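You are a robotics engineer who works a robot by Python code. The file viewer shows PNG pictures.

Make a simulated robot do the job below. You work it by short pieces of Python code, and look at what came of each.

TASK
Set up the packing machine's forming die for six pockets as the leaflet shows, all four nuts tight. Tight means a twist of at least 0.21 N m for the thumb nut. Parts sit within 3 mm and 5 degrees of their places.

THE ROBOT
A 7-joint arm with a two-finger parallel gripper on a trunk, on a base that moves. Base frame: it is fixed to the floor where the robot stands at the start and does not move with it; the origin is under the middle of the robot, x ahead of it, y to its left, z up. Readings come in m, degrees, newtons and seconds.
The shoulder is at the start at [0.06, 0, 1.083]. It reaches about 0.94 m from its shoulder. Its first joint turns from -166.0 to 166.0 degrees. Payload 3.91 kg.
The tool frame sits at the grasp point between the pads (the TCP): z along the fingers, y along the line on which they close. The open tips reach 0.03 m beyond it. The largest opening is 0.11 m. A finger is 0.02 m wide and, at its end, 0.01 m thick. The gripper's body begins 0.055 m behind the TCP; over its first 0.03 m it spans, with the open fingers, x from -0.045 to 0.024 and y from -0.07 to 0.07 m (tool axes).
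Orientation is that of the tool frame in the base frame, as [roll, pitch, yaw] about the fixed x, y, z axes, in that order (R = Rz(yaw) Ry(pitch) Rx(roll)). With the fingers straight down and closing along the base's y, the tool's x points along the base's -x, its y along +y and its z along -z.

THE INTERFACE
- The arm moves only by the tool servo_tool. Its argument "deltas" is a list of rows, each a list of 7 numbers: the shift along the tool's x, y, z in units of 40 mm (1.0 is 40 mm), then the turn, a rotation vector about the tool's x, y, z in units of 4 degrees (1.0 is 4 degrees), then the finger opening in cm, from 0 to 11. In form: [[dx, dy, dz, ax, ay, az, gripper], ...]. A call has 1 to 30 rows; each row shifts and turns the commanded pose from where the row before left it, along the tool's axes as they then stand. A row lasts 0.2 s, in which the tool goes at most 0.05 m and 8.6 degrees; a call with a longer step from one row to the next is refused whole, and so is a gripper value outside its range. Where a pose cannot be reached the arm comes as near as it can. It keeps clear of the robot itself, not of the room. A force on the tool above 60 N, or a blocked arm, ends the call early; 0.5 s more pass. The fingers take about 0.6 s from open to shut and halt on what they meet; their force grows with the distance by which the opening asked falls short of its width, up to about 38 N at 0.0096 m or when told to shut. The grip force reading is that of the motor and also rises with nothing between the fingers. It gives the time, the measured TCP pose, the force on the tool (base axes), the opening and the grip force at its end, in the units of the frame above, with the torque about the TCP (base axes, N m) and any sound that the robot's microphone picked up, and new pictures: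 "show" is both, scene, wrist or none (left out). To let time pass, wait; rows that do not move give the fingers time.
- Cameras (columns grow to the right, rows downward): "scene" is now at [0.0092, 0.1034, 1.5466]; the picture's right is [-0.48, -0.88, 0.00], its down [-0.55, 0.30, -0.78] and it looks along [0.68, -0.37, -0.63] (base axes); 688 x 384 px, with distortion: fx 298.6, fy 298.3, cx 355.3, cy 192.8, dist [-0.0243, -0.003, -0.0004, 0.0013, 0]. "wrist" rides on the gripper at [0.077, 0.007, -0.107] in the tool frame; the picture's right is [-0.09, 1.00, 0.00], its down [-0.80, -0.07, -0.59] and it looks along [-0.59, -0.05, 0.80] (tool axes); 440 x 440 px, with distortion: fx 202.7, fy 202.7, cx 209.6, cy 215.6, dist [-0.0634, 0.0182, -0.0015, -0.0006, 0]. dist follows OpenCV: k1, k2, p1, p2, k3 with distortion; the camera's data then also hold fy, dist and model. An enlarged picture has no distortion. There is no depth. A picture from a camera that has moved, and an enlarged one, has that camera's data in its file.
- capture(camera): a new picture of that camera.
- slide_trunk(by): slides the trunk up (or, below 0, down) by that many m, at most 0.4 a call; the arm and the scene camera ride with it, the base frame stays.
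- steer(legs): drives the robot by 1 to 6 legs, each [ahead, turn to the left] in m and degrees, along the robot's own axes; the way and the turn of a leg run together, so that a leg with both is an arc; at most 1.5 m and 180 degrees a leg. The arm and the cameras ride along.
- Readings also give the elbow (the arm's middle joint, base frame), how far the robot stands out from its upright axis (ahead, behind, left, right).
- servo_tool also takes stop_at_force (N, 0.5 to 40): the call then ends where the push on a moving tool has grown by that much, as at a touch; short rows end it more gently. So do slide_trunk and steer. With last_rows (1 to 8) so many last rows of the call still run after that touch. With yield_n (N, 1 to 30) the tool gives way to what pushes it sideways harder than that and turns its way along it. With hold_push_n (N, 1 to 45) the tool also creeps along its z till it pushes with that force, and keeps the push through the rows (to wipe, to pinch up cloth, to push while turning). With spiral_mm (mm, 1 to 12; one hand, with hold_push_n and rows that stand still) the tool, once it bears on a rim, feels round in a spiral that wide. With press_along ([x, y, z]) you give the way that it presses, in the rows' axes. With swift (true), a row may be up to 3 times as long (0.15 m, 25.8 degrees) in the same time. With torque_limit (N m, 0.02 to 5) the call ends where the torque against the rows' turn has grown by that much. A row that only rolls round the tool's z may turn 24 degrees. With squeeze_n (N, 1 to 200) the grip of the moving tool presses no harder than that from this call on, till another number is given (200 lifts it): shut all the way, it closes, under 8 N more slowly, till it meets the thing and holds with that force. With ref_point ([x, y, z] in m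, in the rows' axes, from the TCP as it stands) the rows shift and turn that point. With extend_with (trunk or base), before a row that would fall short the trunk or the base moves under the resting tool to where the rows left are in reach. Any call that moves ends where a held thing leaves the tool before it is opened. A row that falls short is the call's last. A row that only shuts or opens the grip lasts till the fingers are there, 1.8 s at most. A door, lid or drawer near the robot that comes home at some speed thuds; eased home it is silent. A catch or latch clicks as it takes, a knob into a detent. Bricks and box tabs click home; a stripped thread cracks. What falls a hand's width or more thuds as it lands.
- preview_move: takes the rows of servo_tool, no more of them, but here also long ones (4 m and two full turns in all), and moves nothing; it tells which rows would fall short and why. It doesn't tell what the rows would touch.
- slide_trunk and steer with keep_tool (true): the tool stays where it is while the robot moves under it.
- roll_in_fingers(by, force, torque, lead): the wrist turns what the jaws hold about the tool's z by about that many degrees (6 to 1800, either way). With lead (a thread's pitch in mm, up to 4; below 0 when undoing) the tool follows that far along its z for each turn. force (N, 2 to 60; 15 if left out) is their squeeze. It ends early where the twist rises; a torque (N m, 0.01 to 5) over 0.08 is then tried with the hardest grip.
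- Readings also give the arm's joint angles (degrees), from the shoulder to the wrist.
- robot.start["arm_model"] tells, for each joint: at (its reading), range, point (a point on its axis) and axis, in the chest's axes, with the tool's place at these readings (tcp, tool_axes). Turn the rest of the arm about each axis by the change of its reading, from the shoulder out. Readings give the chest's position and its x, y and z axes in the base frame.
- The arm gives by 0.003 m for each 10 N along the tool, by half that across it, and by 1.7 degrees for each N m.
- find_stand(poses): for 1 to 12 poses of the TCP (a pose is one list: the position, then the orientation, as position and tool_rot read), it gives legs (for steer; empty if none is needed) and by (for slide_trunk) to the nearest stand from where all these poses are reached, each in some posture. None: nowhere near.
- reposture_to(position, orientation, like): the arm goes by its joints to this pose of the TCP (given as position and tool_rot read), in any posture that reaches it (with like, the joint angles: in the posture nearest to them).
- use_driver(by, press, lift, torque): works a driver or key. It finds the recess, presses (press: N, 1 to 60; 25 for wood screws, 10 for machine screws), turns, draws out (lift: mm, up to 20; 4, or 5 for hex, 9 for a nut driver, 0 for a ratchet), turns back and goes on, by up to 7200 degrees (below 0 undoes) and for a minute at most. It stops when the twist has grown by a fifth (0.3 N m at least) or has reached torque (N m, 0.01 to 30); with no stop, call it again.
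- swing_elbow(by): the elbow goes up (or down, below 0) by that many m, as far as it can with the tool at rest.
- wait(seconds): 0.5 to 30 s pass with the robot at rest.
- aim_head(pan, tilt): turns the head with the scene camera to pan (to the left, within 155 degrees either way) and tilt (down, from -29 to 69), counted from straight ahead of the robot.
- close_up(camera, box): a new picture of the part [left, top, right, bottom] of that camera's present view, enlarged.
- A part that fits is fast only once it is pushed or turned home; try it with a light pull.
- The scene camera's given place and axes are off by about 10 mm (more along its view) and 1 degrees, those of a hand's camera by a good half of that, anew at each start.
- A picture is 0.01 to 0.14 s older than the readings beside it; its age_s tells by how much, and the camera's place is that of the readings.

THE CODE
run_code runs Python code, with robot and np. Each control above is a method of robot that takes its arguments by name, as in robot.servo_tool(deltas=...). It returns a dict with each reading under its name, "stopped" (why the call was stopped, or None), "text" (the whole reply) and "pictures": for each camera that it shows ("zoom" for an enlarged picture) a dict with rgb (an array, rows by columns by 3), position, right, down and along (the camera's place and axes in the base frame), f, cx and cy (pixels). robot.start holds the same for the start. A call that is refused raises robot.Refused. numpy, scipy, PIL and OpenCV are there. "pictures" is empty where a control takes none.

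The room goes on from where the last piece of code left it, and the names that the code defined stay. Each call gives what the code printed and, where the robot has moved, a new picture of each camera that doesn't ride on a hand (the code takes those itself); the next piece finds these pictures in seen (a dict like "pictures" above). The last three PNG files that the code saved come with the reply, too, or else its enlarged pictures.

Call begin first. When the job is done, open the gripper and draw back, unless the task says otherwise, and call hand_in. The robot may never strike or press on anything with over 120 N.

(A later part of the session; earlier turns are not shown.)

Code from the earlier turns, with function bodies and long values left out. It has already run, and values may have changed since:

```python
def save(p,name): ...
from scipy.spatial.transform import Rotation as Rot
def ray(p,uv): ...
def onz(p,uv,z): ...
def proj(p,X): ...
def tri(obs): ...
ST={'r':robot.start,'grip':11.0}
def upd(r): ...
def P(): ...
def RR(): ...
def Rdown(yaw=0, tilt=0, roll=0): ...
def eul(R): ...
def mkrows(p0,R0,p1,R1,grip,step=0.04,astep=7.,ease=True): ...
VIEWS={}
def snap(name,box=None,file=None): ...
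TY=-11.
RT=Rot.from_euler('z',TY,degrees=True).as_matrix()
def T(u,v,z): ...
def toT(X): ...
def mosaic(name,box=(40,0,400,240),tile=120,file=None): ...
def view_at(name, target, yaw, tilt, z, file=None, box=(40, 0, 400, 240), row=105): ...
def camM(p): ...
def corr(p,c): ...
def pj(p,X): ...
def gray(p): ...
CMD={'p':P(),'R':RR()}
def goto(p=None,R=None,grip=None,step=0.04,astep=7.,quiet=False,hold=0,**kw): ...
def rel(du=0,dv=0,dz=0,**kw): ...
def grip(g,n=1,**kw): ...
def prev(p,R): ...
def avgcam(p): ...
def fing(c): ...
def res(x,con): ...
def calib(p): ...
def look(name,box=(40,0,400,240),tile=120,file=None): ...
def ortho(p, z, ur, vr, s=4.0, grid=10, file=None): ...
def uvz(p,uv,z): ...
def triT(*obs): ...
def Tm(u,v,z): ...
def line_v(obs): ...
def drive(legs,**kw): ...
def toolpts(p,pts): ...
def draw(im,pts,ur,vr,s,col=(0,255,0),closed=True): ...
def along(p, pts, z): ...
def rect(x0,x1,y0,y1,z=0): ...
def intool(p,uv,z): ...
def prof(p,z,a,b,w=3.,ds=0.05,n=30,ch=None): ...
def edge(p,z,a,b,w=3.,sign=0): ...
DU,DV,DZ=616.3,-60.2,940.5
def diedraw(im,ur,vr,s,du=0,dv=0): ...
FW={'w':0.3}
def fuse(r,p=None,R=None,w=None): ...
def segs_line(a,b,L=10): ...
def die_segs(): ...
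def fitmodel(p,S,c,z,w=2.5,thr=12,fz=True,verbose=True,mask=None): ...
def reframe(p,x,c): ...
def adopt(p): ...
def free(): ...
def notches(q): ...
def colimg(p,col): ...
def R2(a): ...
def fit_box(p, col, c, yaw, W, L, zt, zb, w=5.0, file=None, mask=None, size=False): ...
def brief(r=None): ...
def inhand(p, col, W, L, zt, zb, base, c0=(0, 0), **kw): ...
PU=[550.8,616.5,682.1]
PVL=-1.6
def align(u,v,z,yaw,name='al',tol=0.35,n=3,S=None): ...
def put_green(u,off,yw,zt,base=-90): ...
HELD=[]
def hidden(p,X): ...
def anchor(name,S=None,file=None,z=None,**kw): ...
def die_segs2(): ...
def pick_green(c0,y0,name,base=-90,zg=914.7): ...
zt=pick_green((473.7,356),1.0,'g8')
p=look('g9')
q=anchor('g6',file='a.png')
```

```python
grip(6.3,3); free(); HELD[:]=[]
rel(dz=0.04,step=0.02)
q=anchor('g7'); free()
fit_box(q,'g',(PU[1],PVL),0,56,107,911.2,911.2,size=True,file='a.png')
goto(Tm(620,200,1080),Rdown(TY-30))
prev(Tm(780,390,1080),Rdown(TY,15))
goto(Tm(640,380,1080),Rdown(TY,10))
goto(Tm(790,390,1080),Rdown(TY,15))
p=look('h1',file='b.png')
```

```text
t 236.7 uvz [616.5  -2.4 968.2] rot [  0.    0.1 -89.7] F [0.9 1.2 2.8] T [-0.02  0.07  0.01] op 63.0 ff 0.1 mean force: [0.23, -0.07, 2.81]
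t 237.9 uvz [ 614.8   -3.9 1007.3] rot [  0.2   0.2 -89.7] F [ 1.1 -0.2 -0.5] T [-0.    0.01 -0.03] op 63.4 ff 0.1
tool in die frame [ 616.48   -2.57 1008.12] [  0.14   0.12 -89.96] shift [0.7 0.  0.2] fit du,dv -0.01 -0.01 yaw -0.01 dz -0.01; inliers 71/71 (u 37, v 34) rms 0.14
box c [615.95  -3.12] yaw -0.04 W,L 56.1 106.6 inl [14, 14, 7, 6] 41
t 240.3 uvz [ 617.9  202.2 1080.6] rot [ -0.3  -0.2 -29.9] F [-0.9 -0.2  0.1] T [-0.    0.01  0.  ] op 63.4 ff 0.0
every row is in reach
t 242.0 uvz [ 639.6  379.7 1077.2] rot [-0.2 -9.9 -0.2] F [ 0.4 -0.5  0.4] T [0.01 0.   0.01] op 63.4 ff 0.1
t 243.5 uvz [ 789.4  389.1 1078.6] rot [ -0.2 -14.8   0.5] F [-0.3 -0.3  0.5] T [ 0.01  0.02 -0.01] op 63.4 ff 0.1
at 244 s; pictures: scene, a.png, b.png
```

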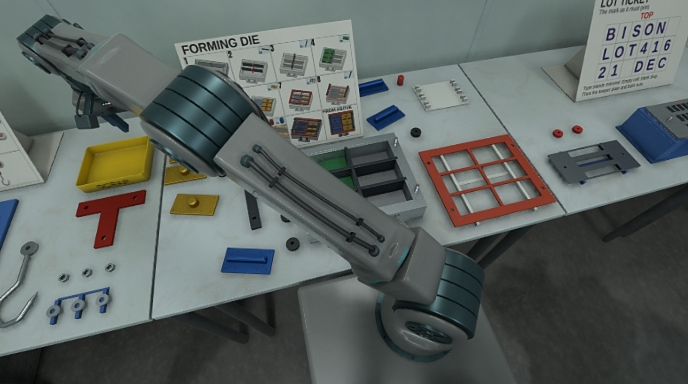

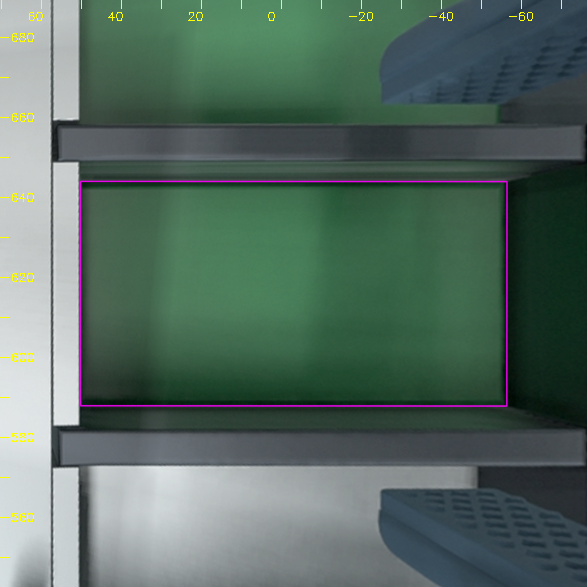

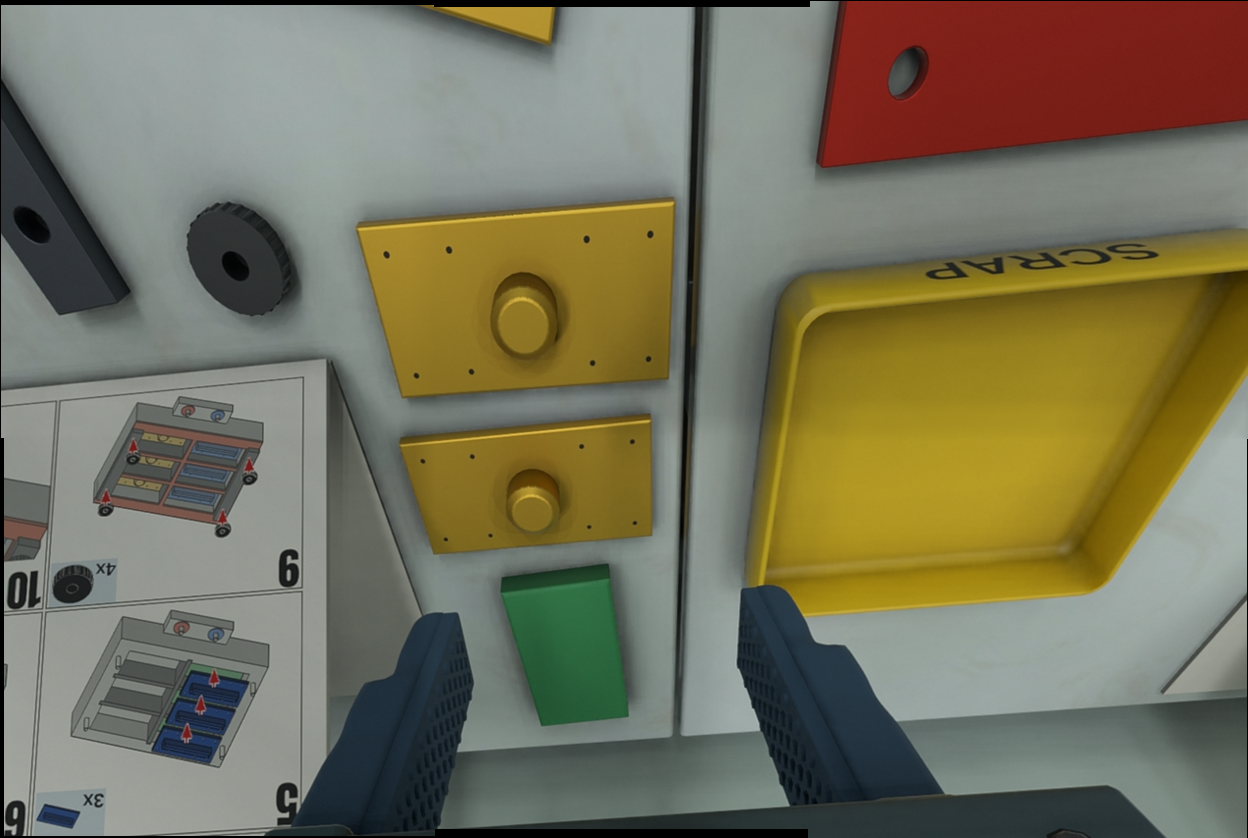

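```python
p=VIEWS['h1']
print('green',uvz(p,[(501,592),(612,579),(629,716),(541,726)],896.3))
print('gold',uvz(p,[(525,323),(532,508)],903),uvz(p,[(357,227),(675,201),(668,378),(402,398),(401,440),(651,418),(652,535),(434,555)],889))
print('leaflet',uvz(p,[(329,360),(423,615),(330,697)],884),uvz(p,[(329,360),(327,600),(327,750)],950))
print('tray',uvz(p,[(790,300),(750,590)],910))
print('wall/floor',uvz(p,[(470,750),(670,737)],882))
ortho(p,896,(720,1080),(240,480),s=3,file='a.png');
print(triT(('h1',(327,600)),('kc5',(806,790))))
```

```text
green [[ 904.1  337.2  896.3]
 [ 901.5  394.5  896.3]
 [1009.6  399.8  896.3]
 [1013.4  343.   896.3]]
gold [[780.5 369.1 903. ]
 [853.8 360.8 903. ]] [[751.3 315.5 889. ]
 [753.5 423.5 889. ]
 [810.  422.  889. ]
 [807.9 313.7 889. ]
 [825.  308.1 889. ]
 [825.4 415.1 889. ]
 [882.7 415.4 889. ]
 [883.7 306.8 889. ]]
leaflet [[793.1 288.  884. ]
 [925.3 288.9 884. ]
 [985.1 212.5 884. ]] [[769.1 312.4 950. ]
 [858.5 276.1 950. ]
 [956.6 236.9 950. ]]
tray [[779.2 461.2 910. ]
 [904.2 461.7 910. ]]
wall/floor [[1051.4  287.   882. ]
 [1052.3  428.1  882. ]]
(array([829.9, 290.4, 960.8]), array([16.3, 16.3]))
at 244 s; pictures: a.png
```

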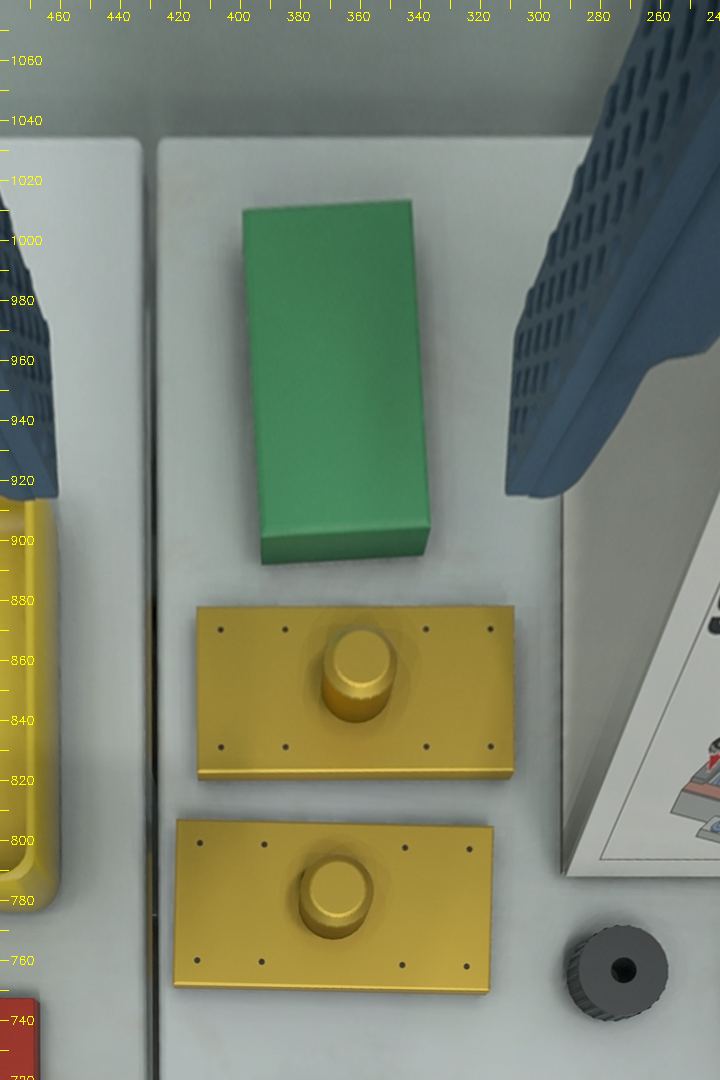

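```python
goto(Tm(640,350,1120),Rdown(TY))
goto(Tm(560,-60,1200),Rdown(TY))
def base_uv():
    c=toT(ST['r']['chest position'])*1000; a=np.array(ST['r']['chest axes']); return c[0],c[1],ST['r']['robot x, y, heading'][2]-TY
def shift_base(u1,v1,ub=50):
    u,v,h=base_uv(); s=np.sign(v1-v)
    drive([[(ub-u)/1000,0],[0,90*s-h],[abs(v1-v)/1000,0],[0,-90*s]])
    u,v,h=base_uv()
    if abs(h)>0.7: drive([[0,-h]])
    if u1 is not None:
        u,v,h=base_uv(); drive([[(u1-u)/1000,0]])
shift_base(None,350)
upd(robot.aim_head(pan=0,tilt=69))
```

```text
t 245.3 uvz [ 638.5  350.5 1119. ] rot [-0.1  0.1 -0.1] F [0.6 0.7 0.2] T [ 0.01  0.02 -0.02] op 63.4 ff 0.1
t 248.1 uvz [ 559.   -60.3 1198.9] rot [-0.1  0.2 -0.1] F [ 0.2 -0.2 -0.9] T [-0.03 -0.02 -0.01] op 63.4 ff 0.0
t 259.3 uvz [ 389.9  386.6 1199.6] rot [-0.1  0.2 -0.5] F [ 0.3 -0.3  0.8] T [-0.01  0.02  0.01] op 63.4 ff 0.1
chest uvz [  53.2  348.5 1083.8] heading -0.6999999999999993
at 260 s; pictures: scene
```

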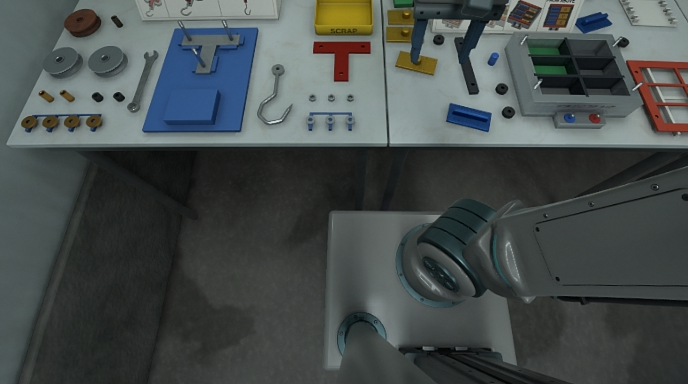

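```python
goto(Tm(390,300,1100),Rdown(TY,0))
p=look('h2',file='a.png')
```

```text
t 261.9 uvz [ 389.1  299.3 1099.6] rot [-0.  -0.1 -0. ] F [-0.2  0.1 -0.1] T [ 0.02 -0.02  0.01] op 63.4 ff 0.1
at 262 s; pictures: scene, a.png
```

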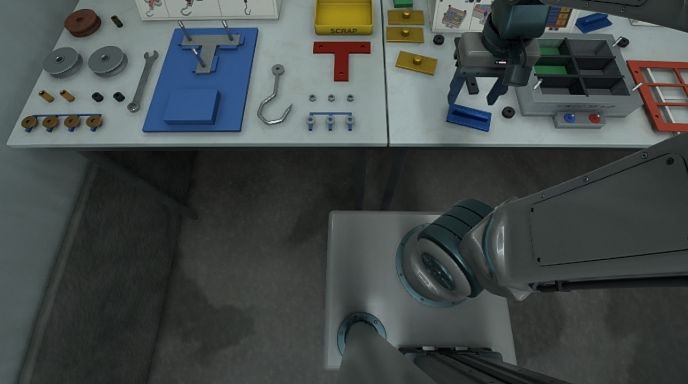

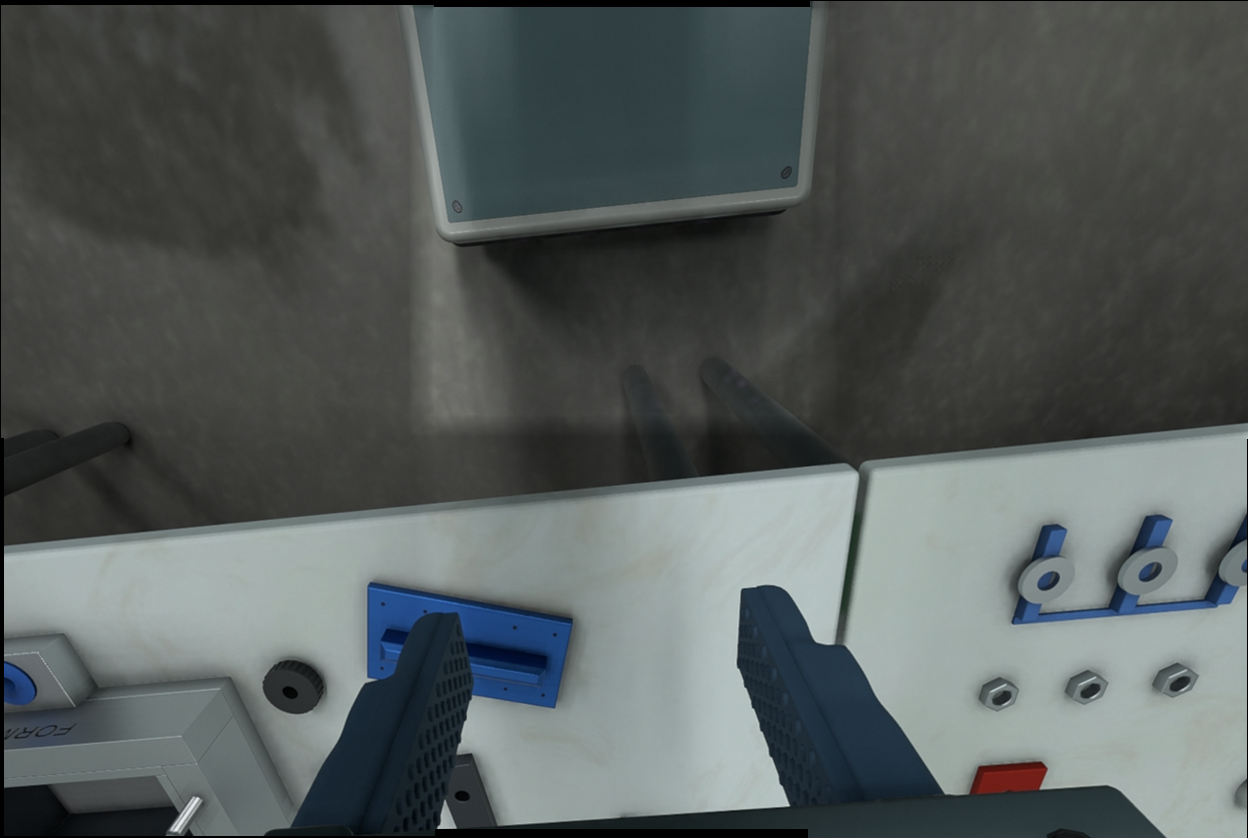

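```python
L_=uvz(p,[(633,365),(712,357),(125,423),(131,437)],0); print(L_)
print(uvz(p,[(450,243),(805,204)],250))
u1=min(L_[0][0],L_[1][0])-250-22; print(u1)
u,v,h=base_uv(); drive([[(min(u1,215)-u)/1000,0]])
prev(Tm(957,369,915),Rdown(TY+2.9))
```

```text
[[ 475.4  367.6    0. ]
 [ 475.7  494.5    0. ]
 [ 483.2 -490.7    0. ]
 [ 505.1 -491.7    0. ]]
[[298.8 147.7 250. ]
 [300.4 556.4 250. ]]
203.39999999999998
t 263.6 uvz [ 540.9  298.3 1098.8] rot [-0.  -0.2  0.1] F [ 0.1 -0.3 -0.2] T [-0.03 -0.04  0.  ] op 63.4 ff 0.0
chest uvz [ 203.4  347.8 1083.7] heading -0.1999999999999993
every row is in reach
at 264 s; pictures: scene
```

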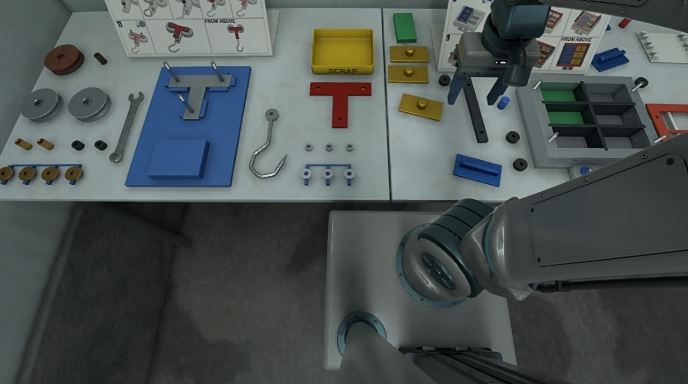

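```python
def elb(): print('elbow',(toT(ST['r']['elbow'])*1000).round(),ST['r']['joint angles'])
goto(Tm(720,400,985),Rdown(TY+2.9),grip=6.7); elb()
r=robot.swing_elbow(by=0.25); fuse(r); brief(); elb()
goto(Tm(830,400,975),Rdown(TY+2.9),step=0.025); elb()
upd(robot.aim_head(pan=-10,tilt=45))
z=robot.close_up(camera='scene',box=[280,40,520,240])['pictures']['zoom']; save(z,'a.png')
```

```text
t 265.5 uvz [719.8 400.5 985.2] rot [-0.   0.1  3. ] F [0.  0.8 0.9] T [ 0.02 -0.04  0.02] op 67.2 ff 0.0
elbow [ 443.  442. 1406.] [-34.2, 27.7, -34.1, 112.0, 21.1, 46.5, -14.9]
t 266.4 uvz [721.1 399.7 987.1] rot [-0.   0.1  3. ] F [-0.3 -0.9 -0.3] T [-0.03  0.05  0.02] op 67.2 ff 0.0 out of reach, approached as far as the arm can: row 1
elbow [ 445.  425. 1410.] [-27.9, 26.0, -26.1, 111.9, 15.7, 45.5, -10.2]
t 267.9 uvz [827.2 399.4 974.1] rot [-0.   0.1  2.9] F [-0.4 -0.4 -0.6] T [ 0.    0.03 -0.03] op 67.2 ff 0.1
elbow [ 521.  431. 1350.] [-21.0, 40.2, -23.2, 88.7, 18.2, 54.9, -11.0]
at 269 s; pictures: scene, a.png
```

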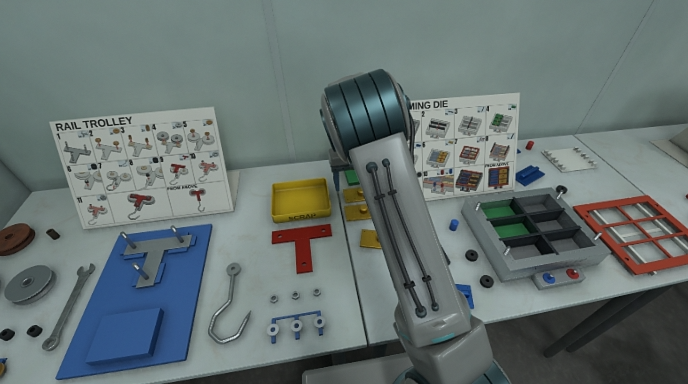

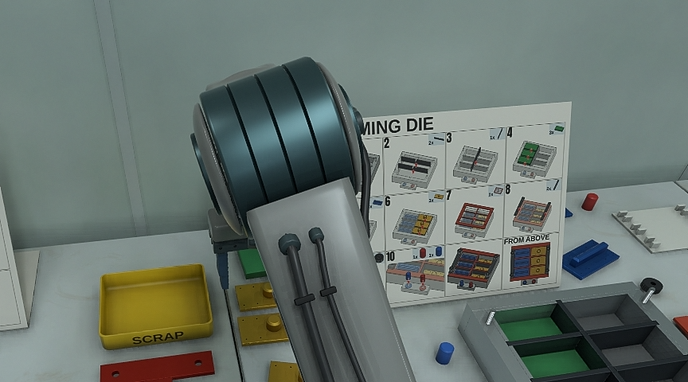

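```python
r=goto(Tm(955,398,960),Rdown(TY+2.9),step=0.02); elb()
r=goto(Tm(955,370,958),Rdown(TY+2.9),step=0.01,stop_at_force=4); elb()
assert not r['stopped']
p=look('h3',file='b.png'); c,yw=fit_box(p,'g',(957.2,368.6),92.9,56,107,896.3,882.7,file='a.png')
```

```text
t 271.3 uvz [954.9 398.1 960.2] rot [-0.   0.1  2.9] F [-1.1  0.5  0.2] T [-0.02 -0.    0.  ] op 67.2 ff 0.0
elbow [ 610.  406. 1236.] [-12.4, 61.5, -20.7, 48.3, 19.0, 72.8, -6.8]
t 272.8 uvz [954.3 371.3 957.1] rot [0.1 0.1 3. ] F [ 0.2 -0.6  0.2] T [0. 0. 0.] op 67.2 ff 0.1
elbow [ 614.  395. 1234.] [-10.2, 61.2, -20.5, 49.3, 18.9, 72.1, -9.2]
box c [956.37 369.24] yaw 93.41 W,L 56.4 106.6 inl [14, 14, 7, 7] 42
at 273 s; pictures: scene, b.png, a.png
```

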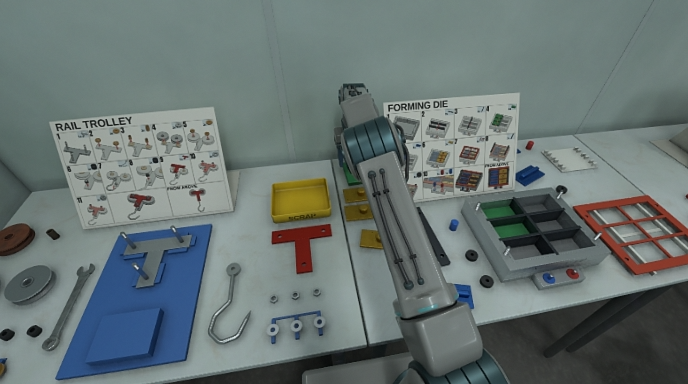

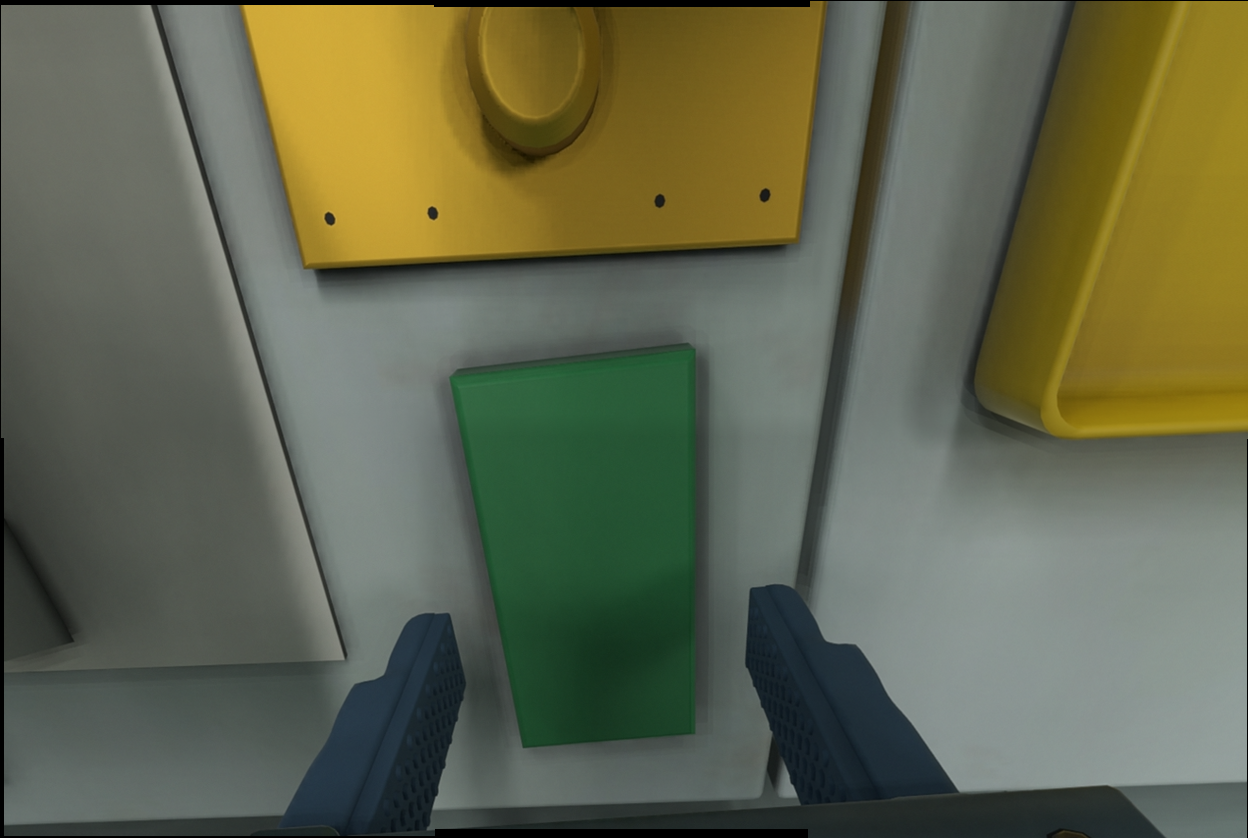

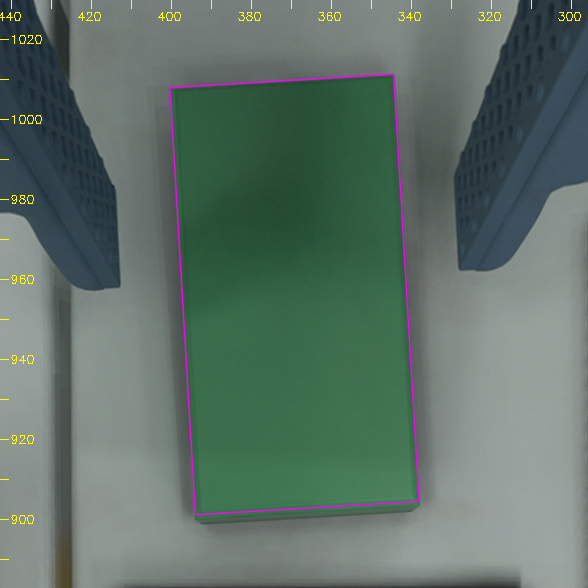

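```python
adopt(p)
r=goto(Tm(*c,935),Rdown(TY+yw-90),step=0.01,stop_at_force=4); assert not r['stopped']
r=goto(Tm(*c,914.5),step=0.005,stop_at_force=4); assert not r['stopped']
grip(0,2); free(); zt=P()[2]*500+914.5/2-896.3
r=rel(dz=0.008,step=0.003,hold=4); assert r['opening']>0.05
r=goto(Tm(955,375,945),step=0.012); assert r['opening']>0.05
r=goto(Tm(950,398,980),step=0.015); elb()
r=goto(Tm(720,398,1000),step=0.025,hold=2); elb()
p=look('h4'); c,yw=inhand(p,'g',56,107,zt,zt+13.6,-90,file='b.png')
```

```text
t 274.2 uvz [956.5 368.8 934.2] rot [-0.   0.1  3. ] F [ 0.5  0.3 -0.7] T [-0.03 -0.04  0.  ] op 67.2 ff 0.1
t 275.7 uvz [957.6 368.1 914.9] rot [-0.   0.1  2.9] F [0.1 0.2 0.2] T [ 0.   -0.01  0.01] op 67.2 ff 0.0
t 276.8 uvz [957.7 368.2 914.9] rot [-0.   0.1  3.5] F [-0.1  0.1  0.1] T [ 0.01  0.02 -0.01] op 56.0 ff 37.1 mean force: [0.06, -0.2, 0.35]
t 278.4 uvz [956.4 368.6 923.8] rot [-0.   0.   3.5] F [-0.3  0.4  0. ] T [-0.02 -0.04 -0.01] op 56.0 ff 38.0 mean force: [-0.16, -0.2, 0.88]
t 279.5 uvz [955.2 373.7 946. ] rot [0.  0.  3.3] F [-0.2 -0.2 -1. ] T [ 0.01  0.01 -0.02] op 56.0 ff 37.9
t 280.6 uvz [950.8 396.7 979.4] rot [0.  0.  3.3] F [ 0.2 -0.2 -1.5] T [0.01 0.   0.  ] op 56.0 ff 38.7
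elbow [ 604.  408. 1246.] [-12.3, 59.4, -19.9, 49.1, 17.7, 73.9, -6.8]
t 282.9 uvz [782.  397.8 994.3] rot [-0.  -0.4  3.4] F [ 0.2 -0.4 -0.4] T [-0.   -0.03  0.  ] op 0.0 ff 27.6 stopped in row 10: the held thing left the tool; the commanded pose is now the measured one
elbow [ 486.  425. 1385.] [-22.9, 32.6, -23.2, 98.7, 15.7, 51.5, -10.4]
box c [-0.    3.43] yaw -2.75 W,L 56.0 107.0 inl [0, 0, 3, 0] 3
at 283 s; pictures: scene, b.png
```

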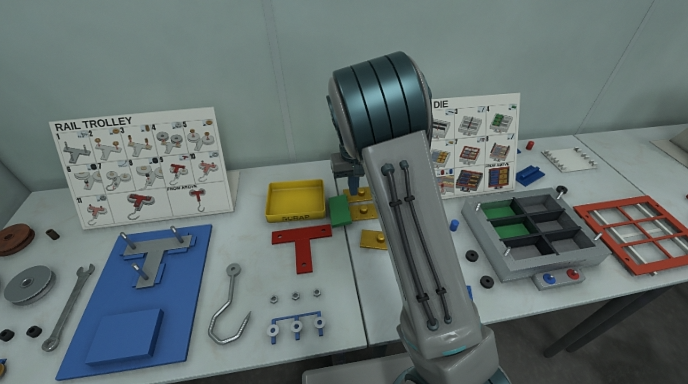

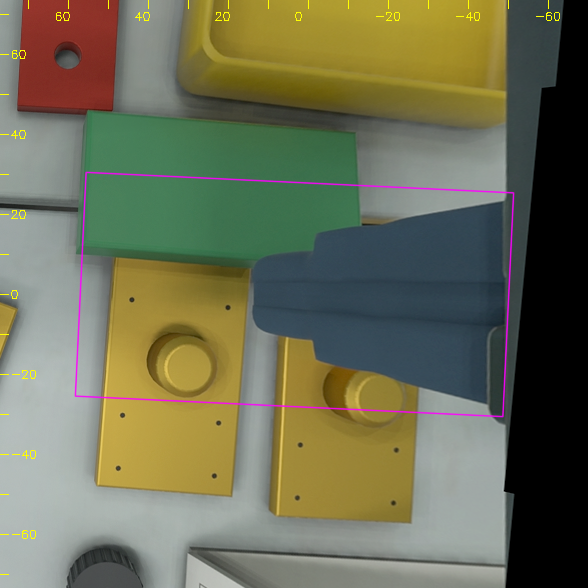

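```python
save(VIEWS['h4'],'c.png')
goto(Tm(760,430,1080),Rdown(TY,10),grip=11,step=0.025)
p=look('h5',box=(40,0,440,240),tile=134,file='b.png')
a=ortho(p,889,(640,960),(280,680),s=2.); b=ortho(VIEWS['h1'],889,(640,960),(280,680),s=2.)
save(np.hstack([b,a]),'a.png')
```

```text
t 284.3 uvz [ 762.   431.  1078.2] rot [  0.2 -10.   -0.2] F [ 0.4 -0.1  0.2] T [ 0.03  0.02 -0.02] op 109.8 ff 0.0
at 284 s; pictures: scene, c.png, b.png, a.png
```

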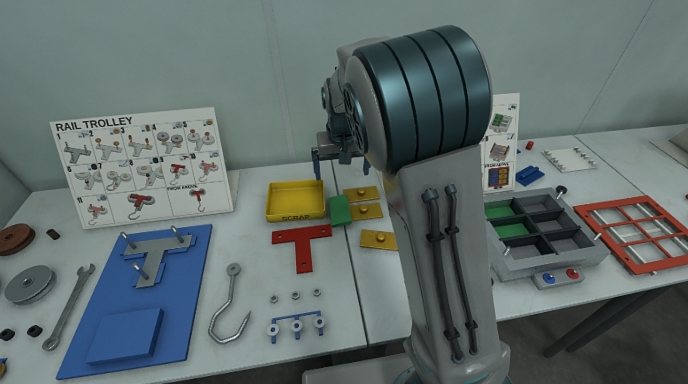

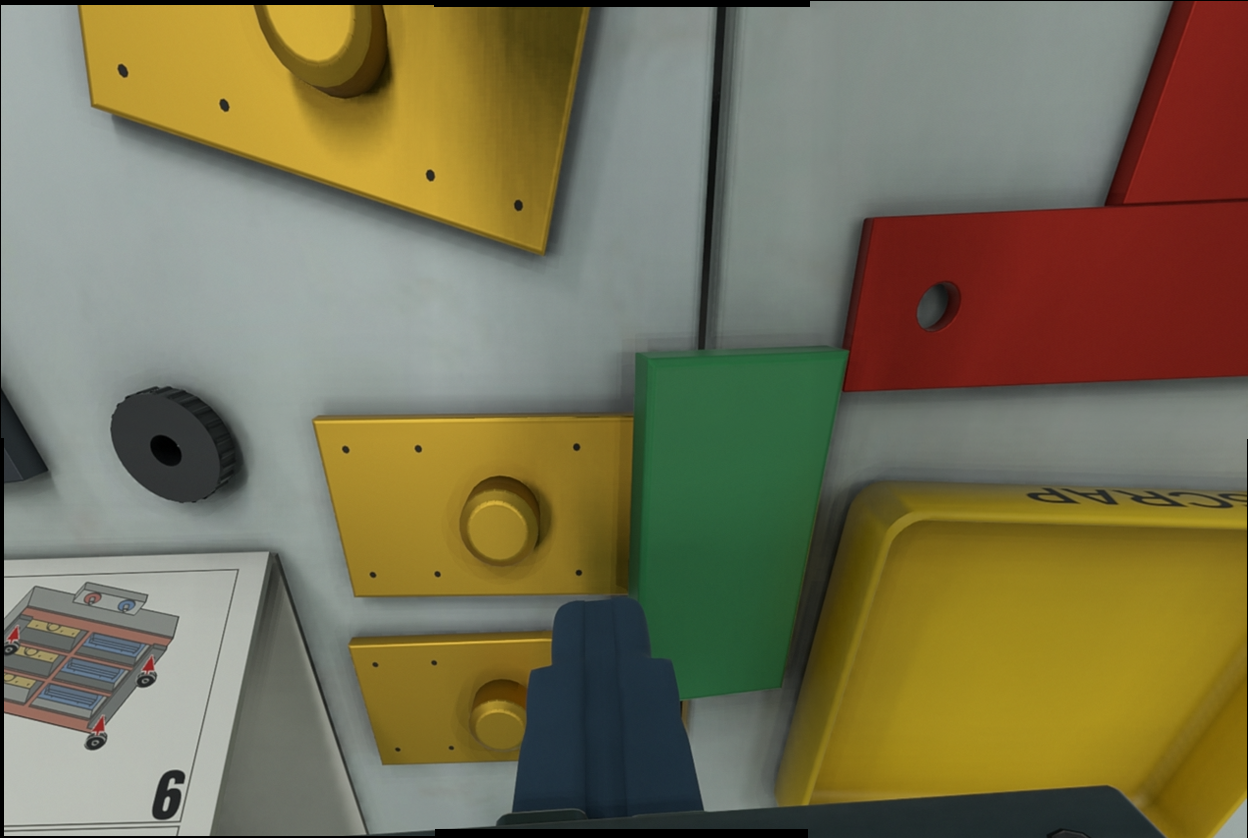

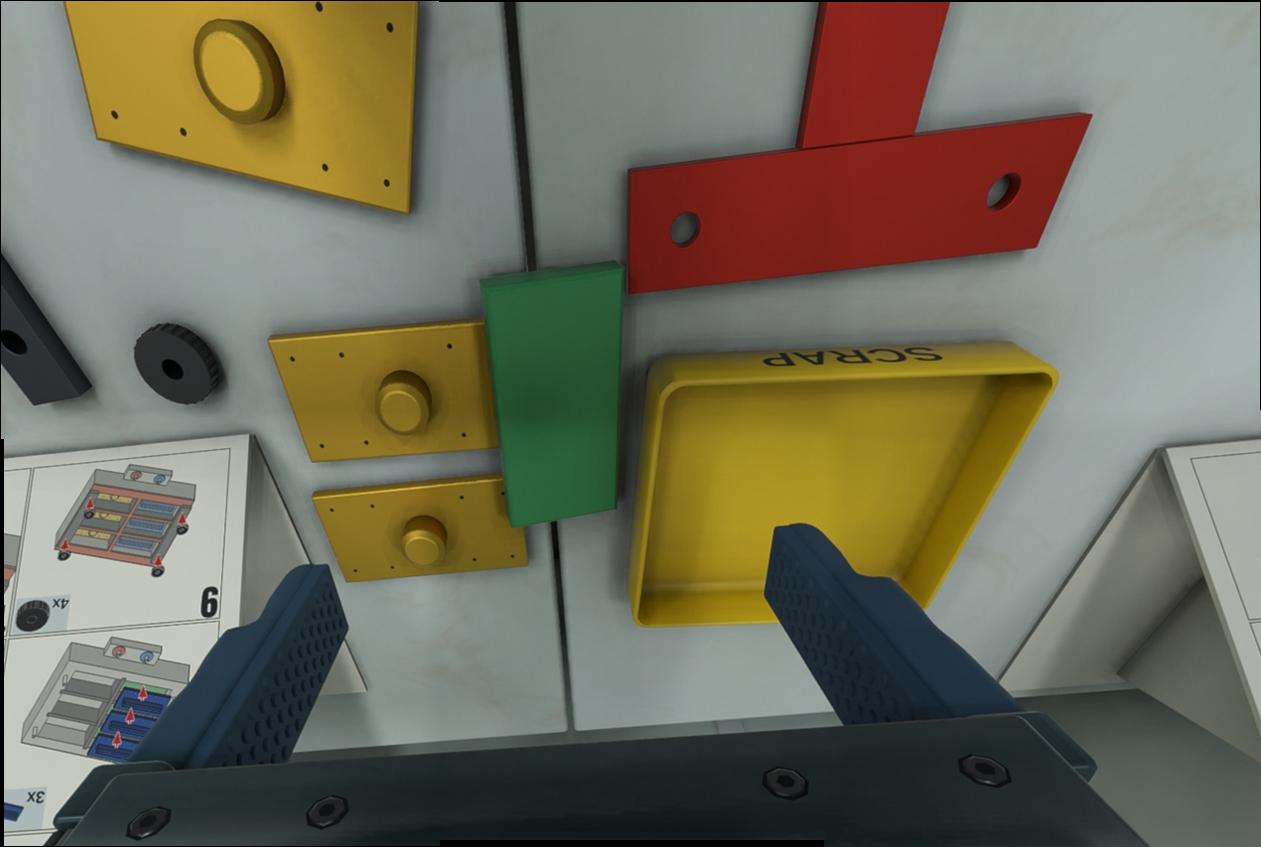

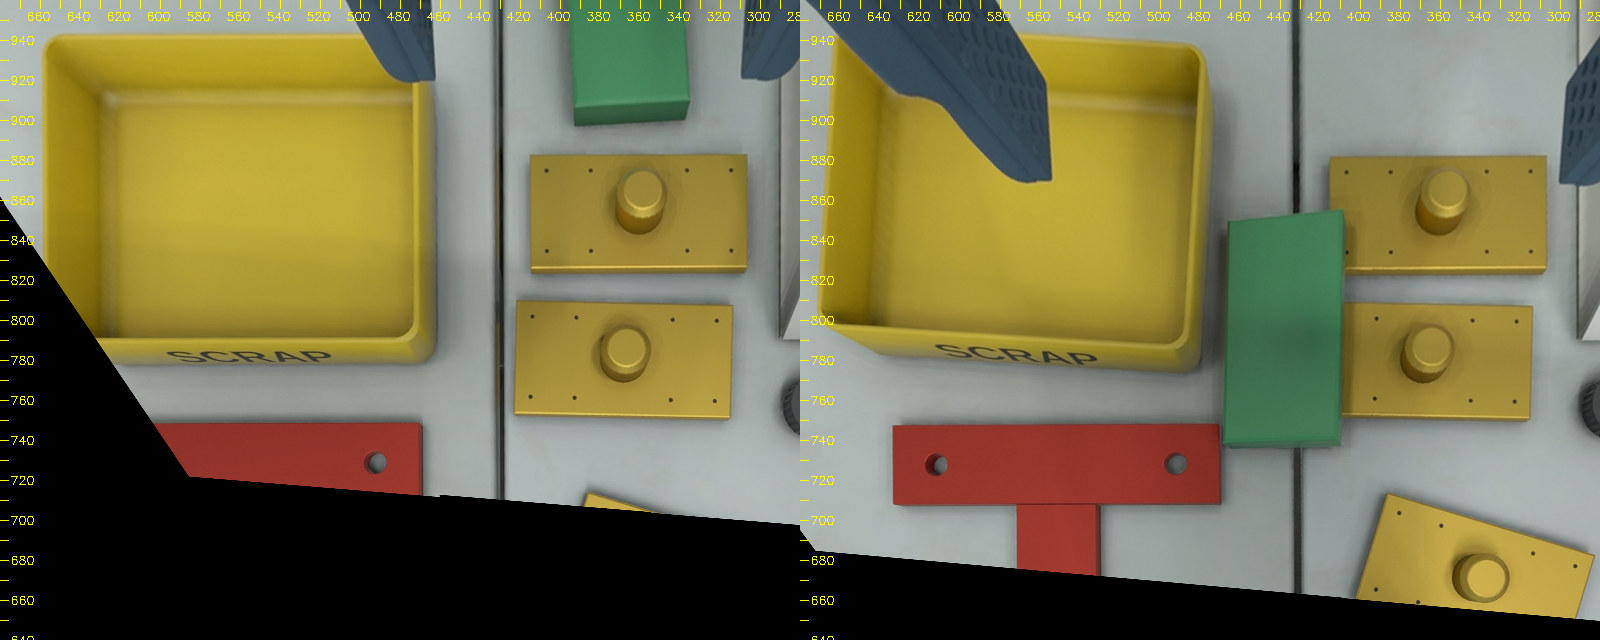

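```python
print(triT(('h4',(648,359)),('h5',(485,288))),triT(('h4',(848,350)),('h5',(624,267))),triT(('h4',(781,687)),('h5',(616,509))))
goto(Tm(790,437,1020),Rdown(TY-90),step=0.025); elb()
goto(Tm(790,437,975),Rdown(TY-90),step=0.02)
p=look('h6',file='b.png')
ur,vr=(715,875),(370,510)
im=ortho(p,900,ur,vr,s=5); draw(im,along(p,rect(-10,10,-55,55),900),ur,vr,5,(255,0,0)); save(im,'a.png')
```

```text
(array([734.1, 412.7, 911.5]), array([1.4, 1.4])) (array([735. , 466.8, 900.4]), array([1.1, 1.1])) (array([844. , 465.4, 896.9]), array([0.7, 0.7]))
t 287.6 uvz [ 791.6  436.6 1019.2] rot [ -0.   -0.1 -89.9] F [-0.3  0.  -0.6] T [-0.    0.02  0.  ] op 109.8 ff 0.0
elbow [ 473.  492. 1369.] [-39.6, 37.2, -42.8, 94.1, 28.1, 60.1, 77.8]
t 288.7 uvz [791.5 437.8 974.3] rot [ -0.1  -0.2 -89.9] F [-0.2  0.6  0.3] T [-0.04 -0.03  0.04] op 109.8 ff 0.1
at 289 s; pictures: scene, b.png, a.png
```

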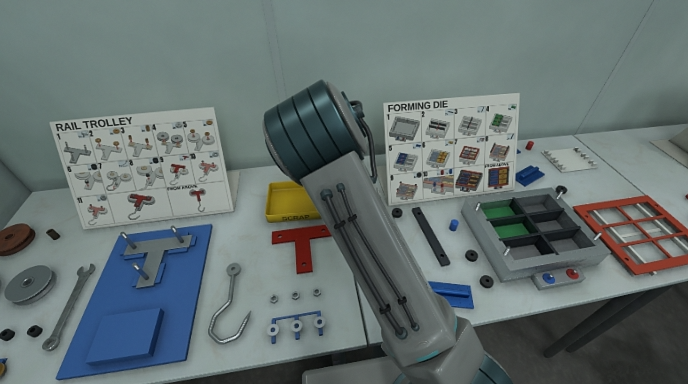

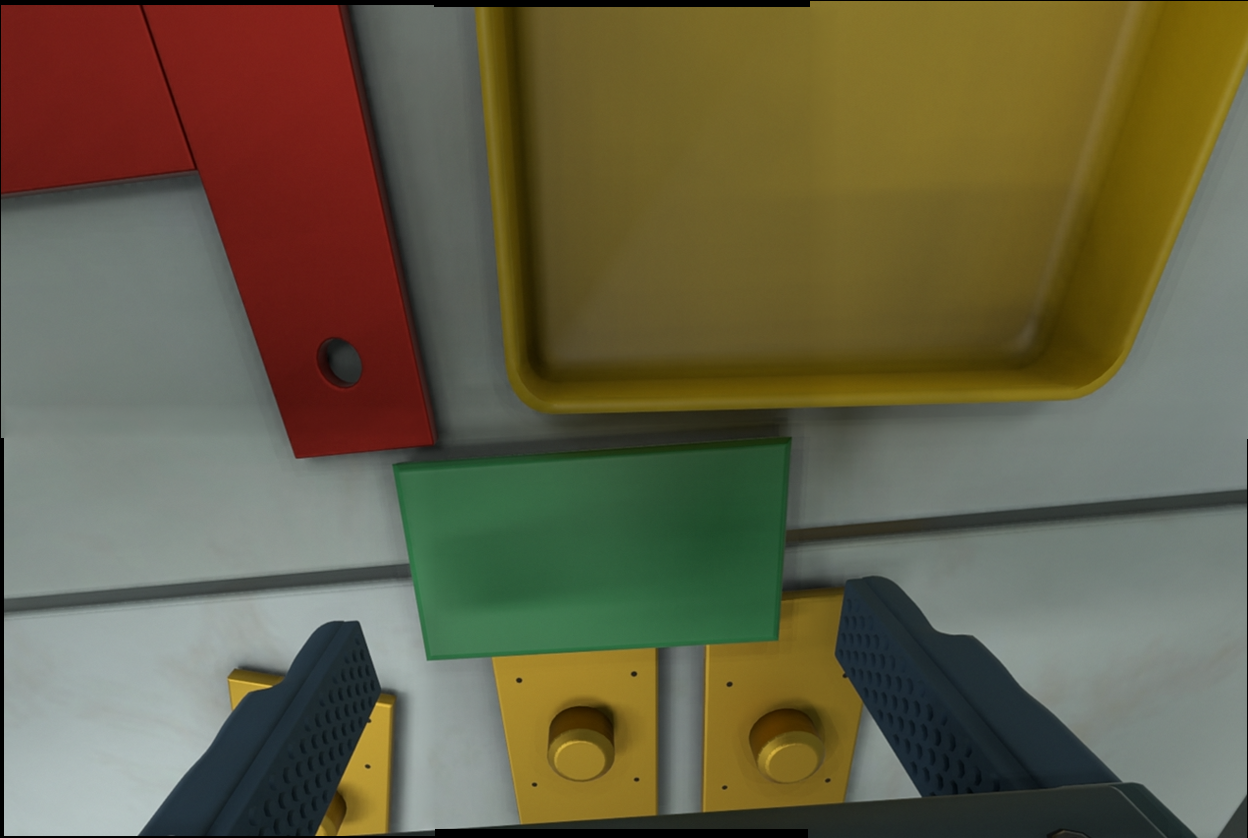

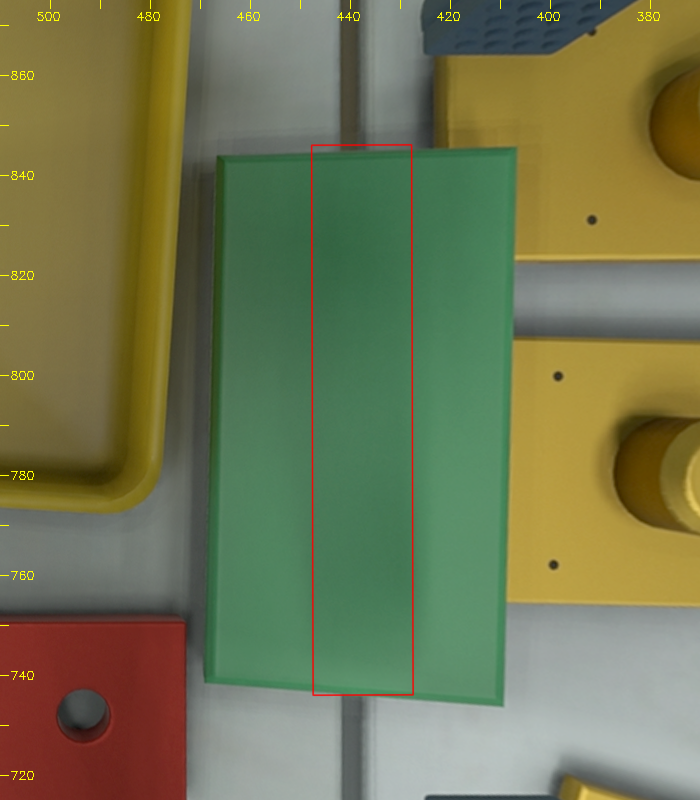

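```python
adopt(p)
Rg=Rdown(TY-91.2,10.8); nrm=-Rg[:,2]; top=Tm(790.4,438.3,902.5)
goto(top+nrm*0.036,Rg,step=0.012)
p=look('h7',file='b.png')
# block corners in the tool frame
zt_=(top-p['tcp'])@p['R'][:,2]*1000; print(zt_)
def tool_ortho(p,z,xr=(-60,100),yr=(-75,75),s=5,file=None,marks=()):
    R0=Rdown(TY); Rr=R0@p['R'].T; q=dict(p); q['position']=Tm(0,0,1000)+Rr@(p['position']-p['tcp'])
    for k in ('right','down','along'): q[k]=Rr@p[k]
    ur=(-xr[1],-xr[0]); im=ortho(q,1000-z,ur,yr,s=s)
    for m in marks: draw(im,[(-a[0],a[1]) for a in m],ur,yr,s,(255,0,0))
    if file: save(im,file)
    return q
q=tool_ortho(p,zt_,xr=(-40,40),file='a.png',s=7,marks=[rect(-10,10,-55,55)])
qq=colimg(q,'g'); print([edge(qq,1000-zt_,(-25,s*53.5),(-12,s*53.5),3,-s) for s in (1,-1)],[edge(qq,1000-zt_,(-28,v),(-28,v+15),3,1) for v in (-45,30)])
```

```text
t 290.1 uvz [789.  445.7 936.6] rot [  0.  -10.6 -91.2] F [0.7 0.6 0. ] T [0.03 0.03 0.  ] op 109.8 ff 0.1
35.7341676254467
[(np.float64(0.65), 134.0), (np.float64(0.9), 153.0)] [(np.float64(-2.4), 72.0), (np.float64(-2.3), 107.0)]
at 290 s; pictures: scene, b.png, a.png
```

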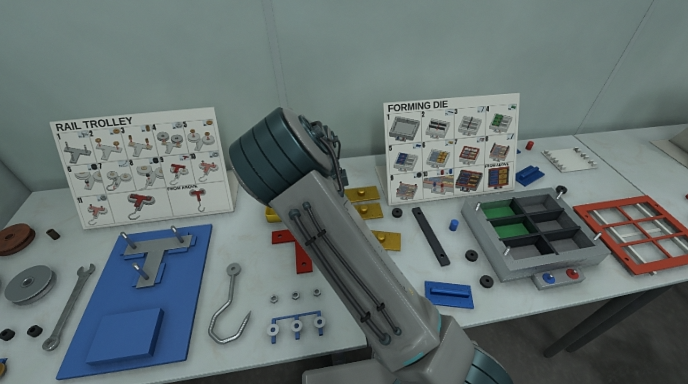

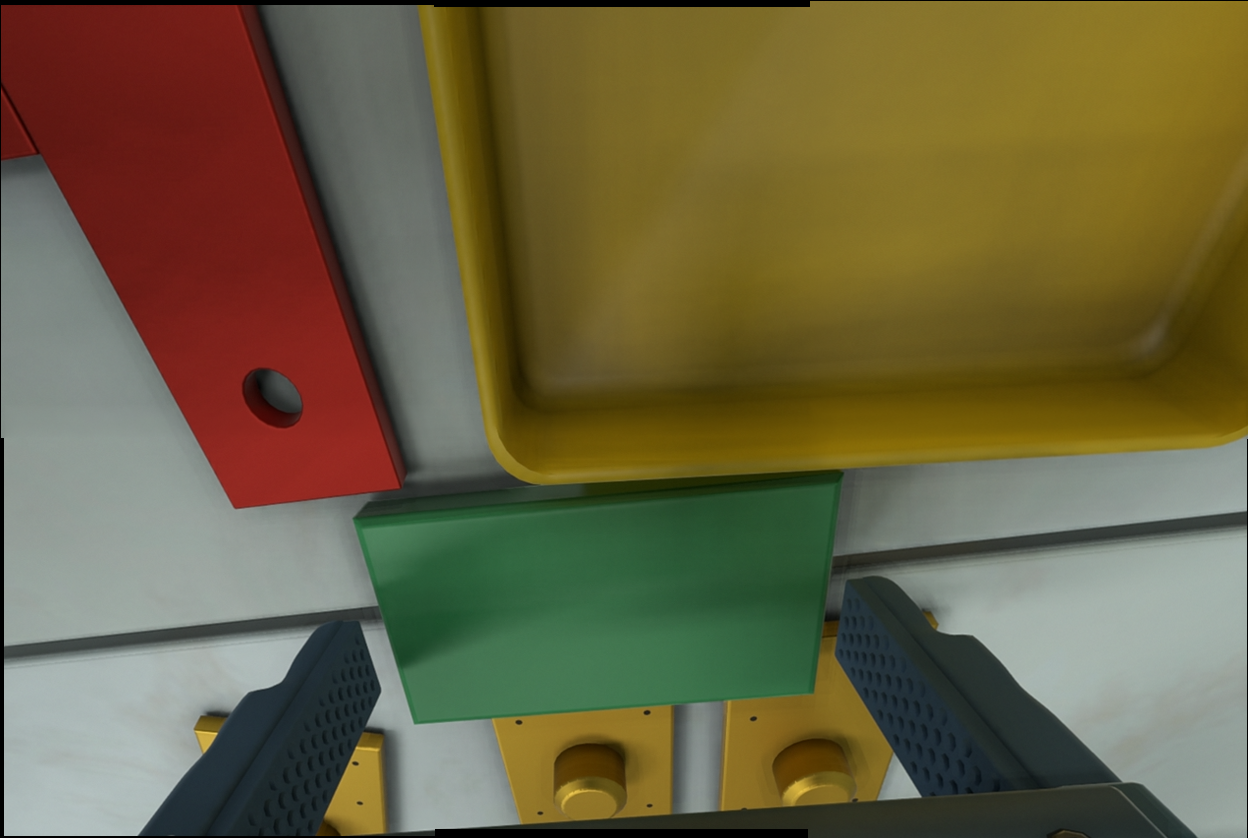

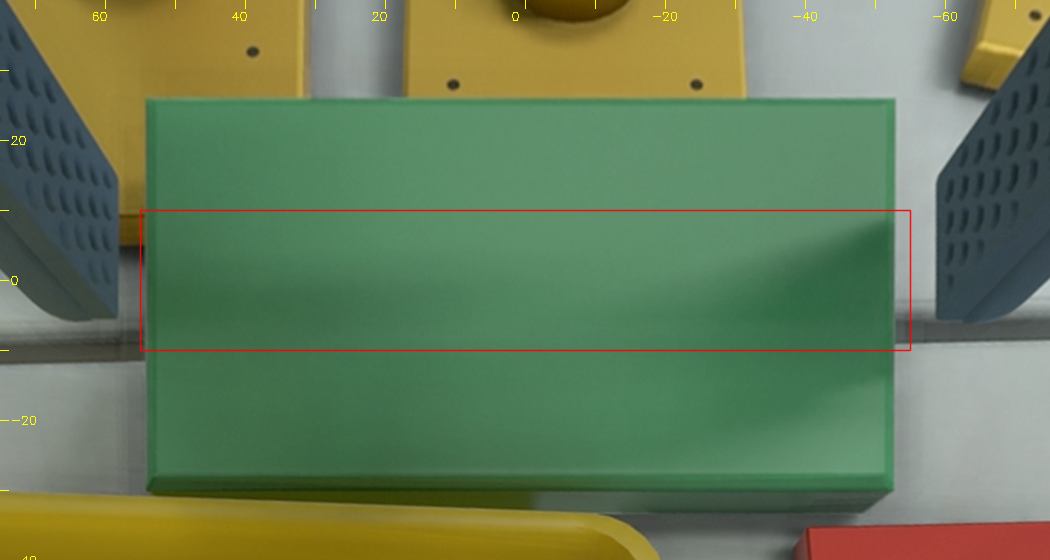

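```python
def trel(x=0,y=0,z=0,**kw): return goto(CMD['p']+CMD['R']@np.array([x,y,z])/1000,**kw)
adopt(p)
trel(2,0.75,3,step=0.003)
r=trel(0,0,19,step=0.003,stop_at_force=4); assert not r['stopped']
grip(0,3); free()
def depth_green(name):
    p=look(name,box=(80,60,380,240),tile=150)
    return p
p0=depth_green('t0')
r=rel(dz=0.012,step=0.003,hold=4)
p1=depth_green('t1')
r=upd(robot.wait(seconds=5)); brief()
p2=depth_green('t2')
save(np.vstack([p0['rgb'][100:],p1['rgb'][100:],p2['rgb'][100:]]),'a.png')
for pp in (p0,p1,p2):
    q=tool_ortho(pp,14); qq=colimg(q,'g'); print([edge(qq,1000-14,(-25,s*53.5),(-15,s*53.5),3,-s) for s in (1,-1)],[edge(qq,1000-14,(28,v),(28,v+15),4,-1) for v in (-35,20)])
```

```text
t 291.1 uvz [790.9 447.  933.9] rot [  0.  -10.5 -91.2] F [ 0.2  0.2 -0.3] T [-0.01  0.01 -0.01] op 109.8 ff 0.1
t 293.1 uvz [789.3 442.1 916.1] rot [  0.  -10.6 -91.2] F [-0.9 -0.6 -0.5] T [ 0.03  0.03 -0.03] op 109.8 ff 0.0
t 294.1 uvz [789.3 442.4 916.1] rot [  0.  -10.6 -91.2] F [-0.  -1.3  1. ] T [ 0.01 -0.02  0.02] op 108.1 ff 37.7 mean force: [-0.23, 0.14, 0.11]
t 296.2 uvz [789.7 442.  927.5] rot [  0.  -10.6 -91.2] F [ 0.2  0.  -0.6] T [0.01 0.   0.01] op 108.1 ff 37.8 mean force: [-0.01, -0.13, -1.44]
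t 301.2 uvz [789.7 442.  927.5] rot [  0.  -10.6 -91.2] F [ 0.1  1.1 -1.7] T [ 0.01  0.02 -0.01] op 108.1 ff 38.0 mean force: [-0.05, 0.0, -1.29]
[(np.float64(-0.3), 114.0), (np.float64(0.1), 138.0)] [(np.float64(-0.05), 154.0), (np.float64(-0.05), 133.0)]
[(np.float64(-0.25), 114.0), (np.float64(0.1), 147.0)] [(np.float64(-0.1), 145.0), (np.float64(-0.1), 142.0)]
[(np.float64(-0.25), 114.0), (np.float64(0.15), 148.0)] [(np.float64(-0.05), 145.0), (np.float64(-0.05), 142.0)]
at 301 s; pictures: scene
```

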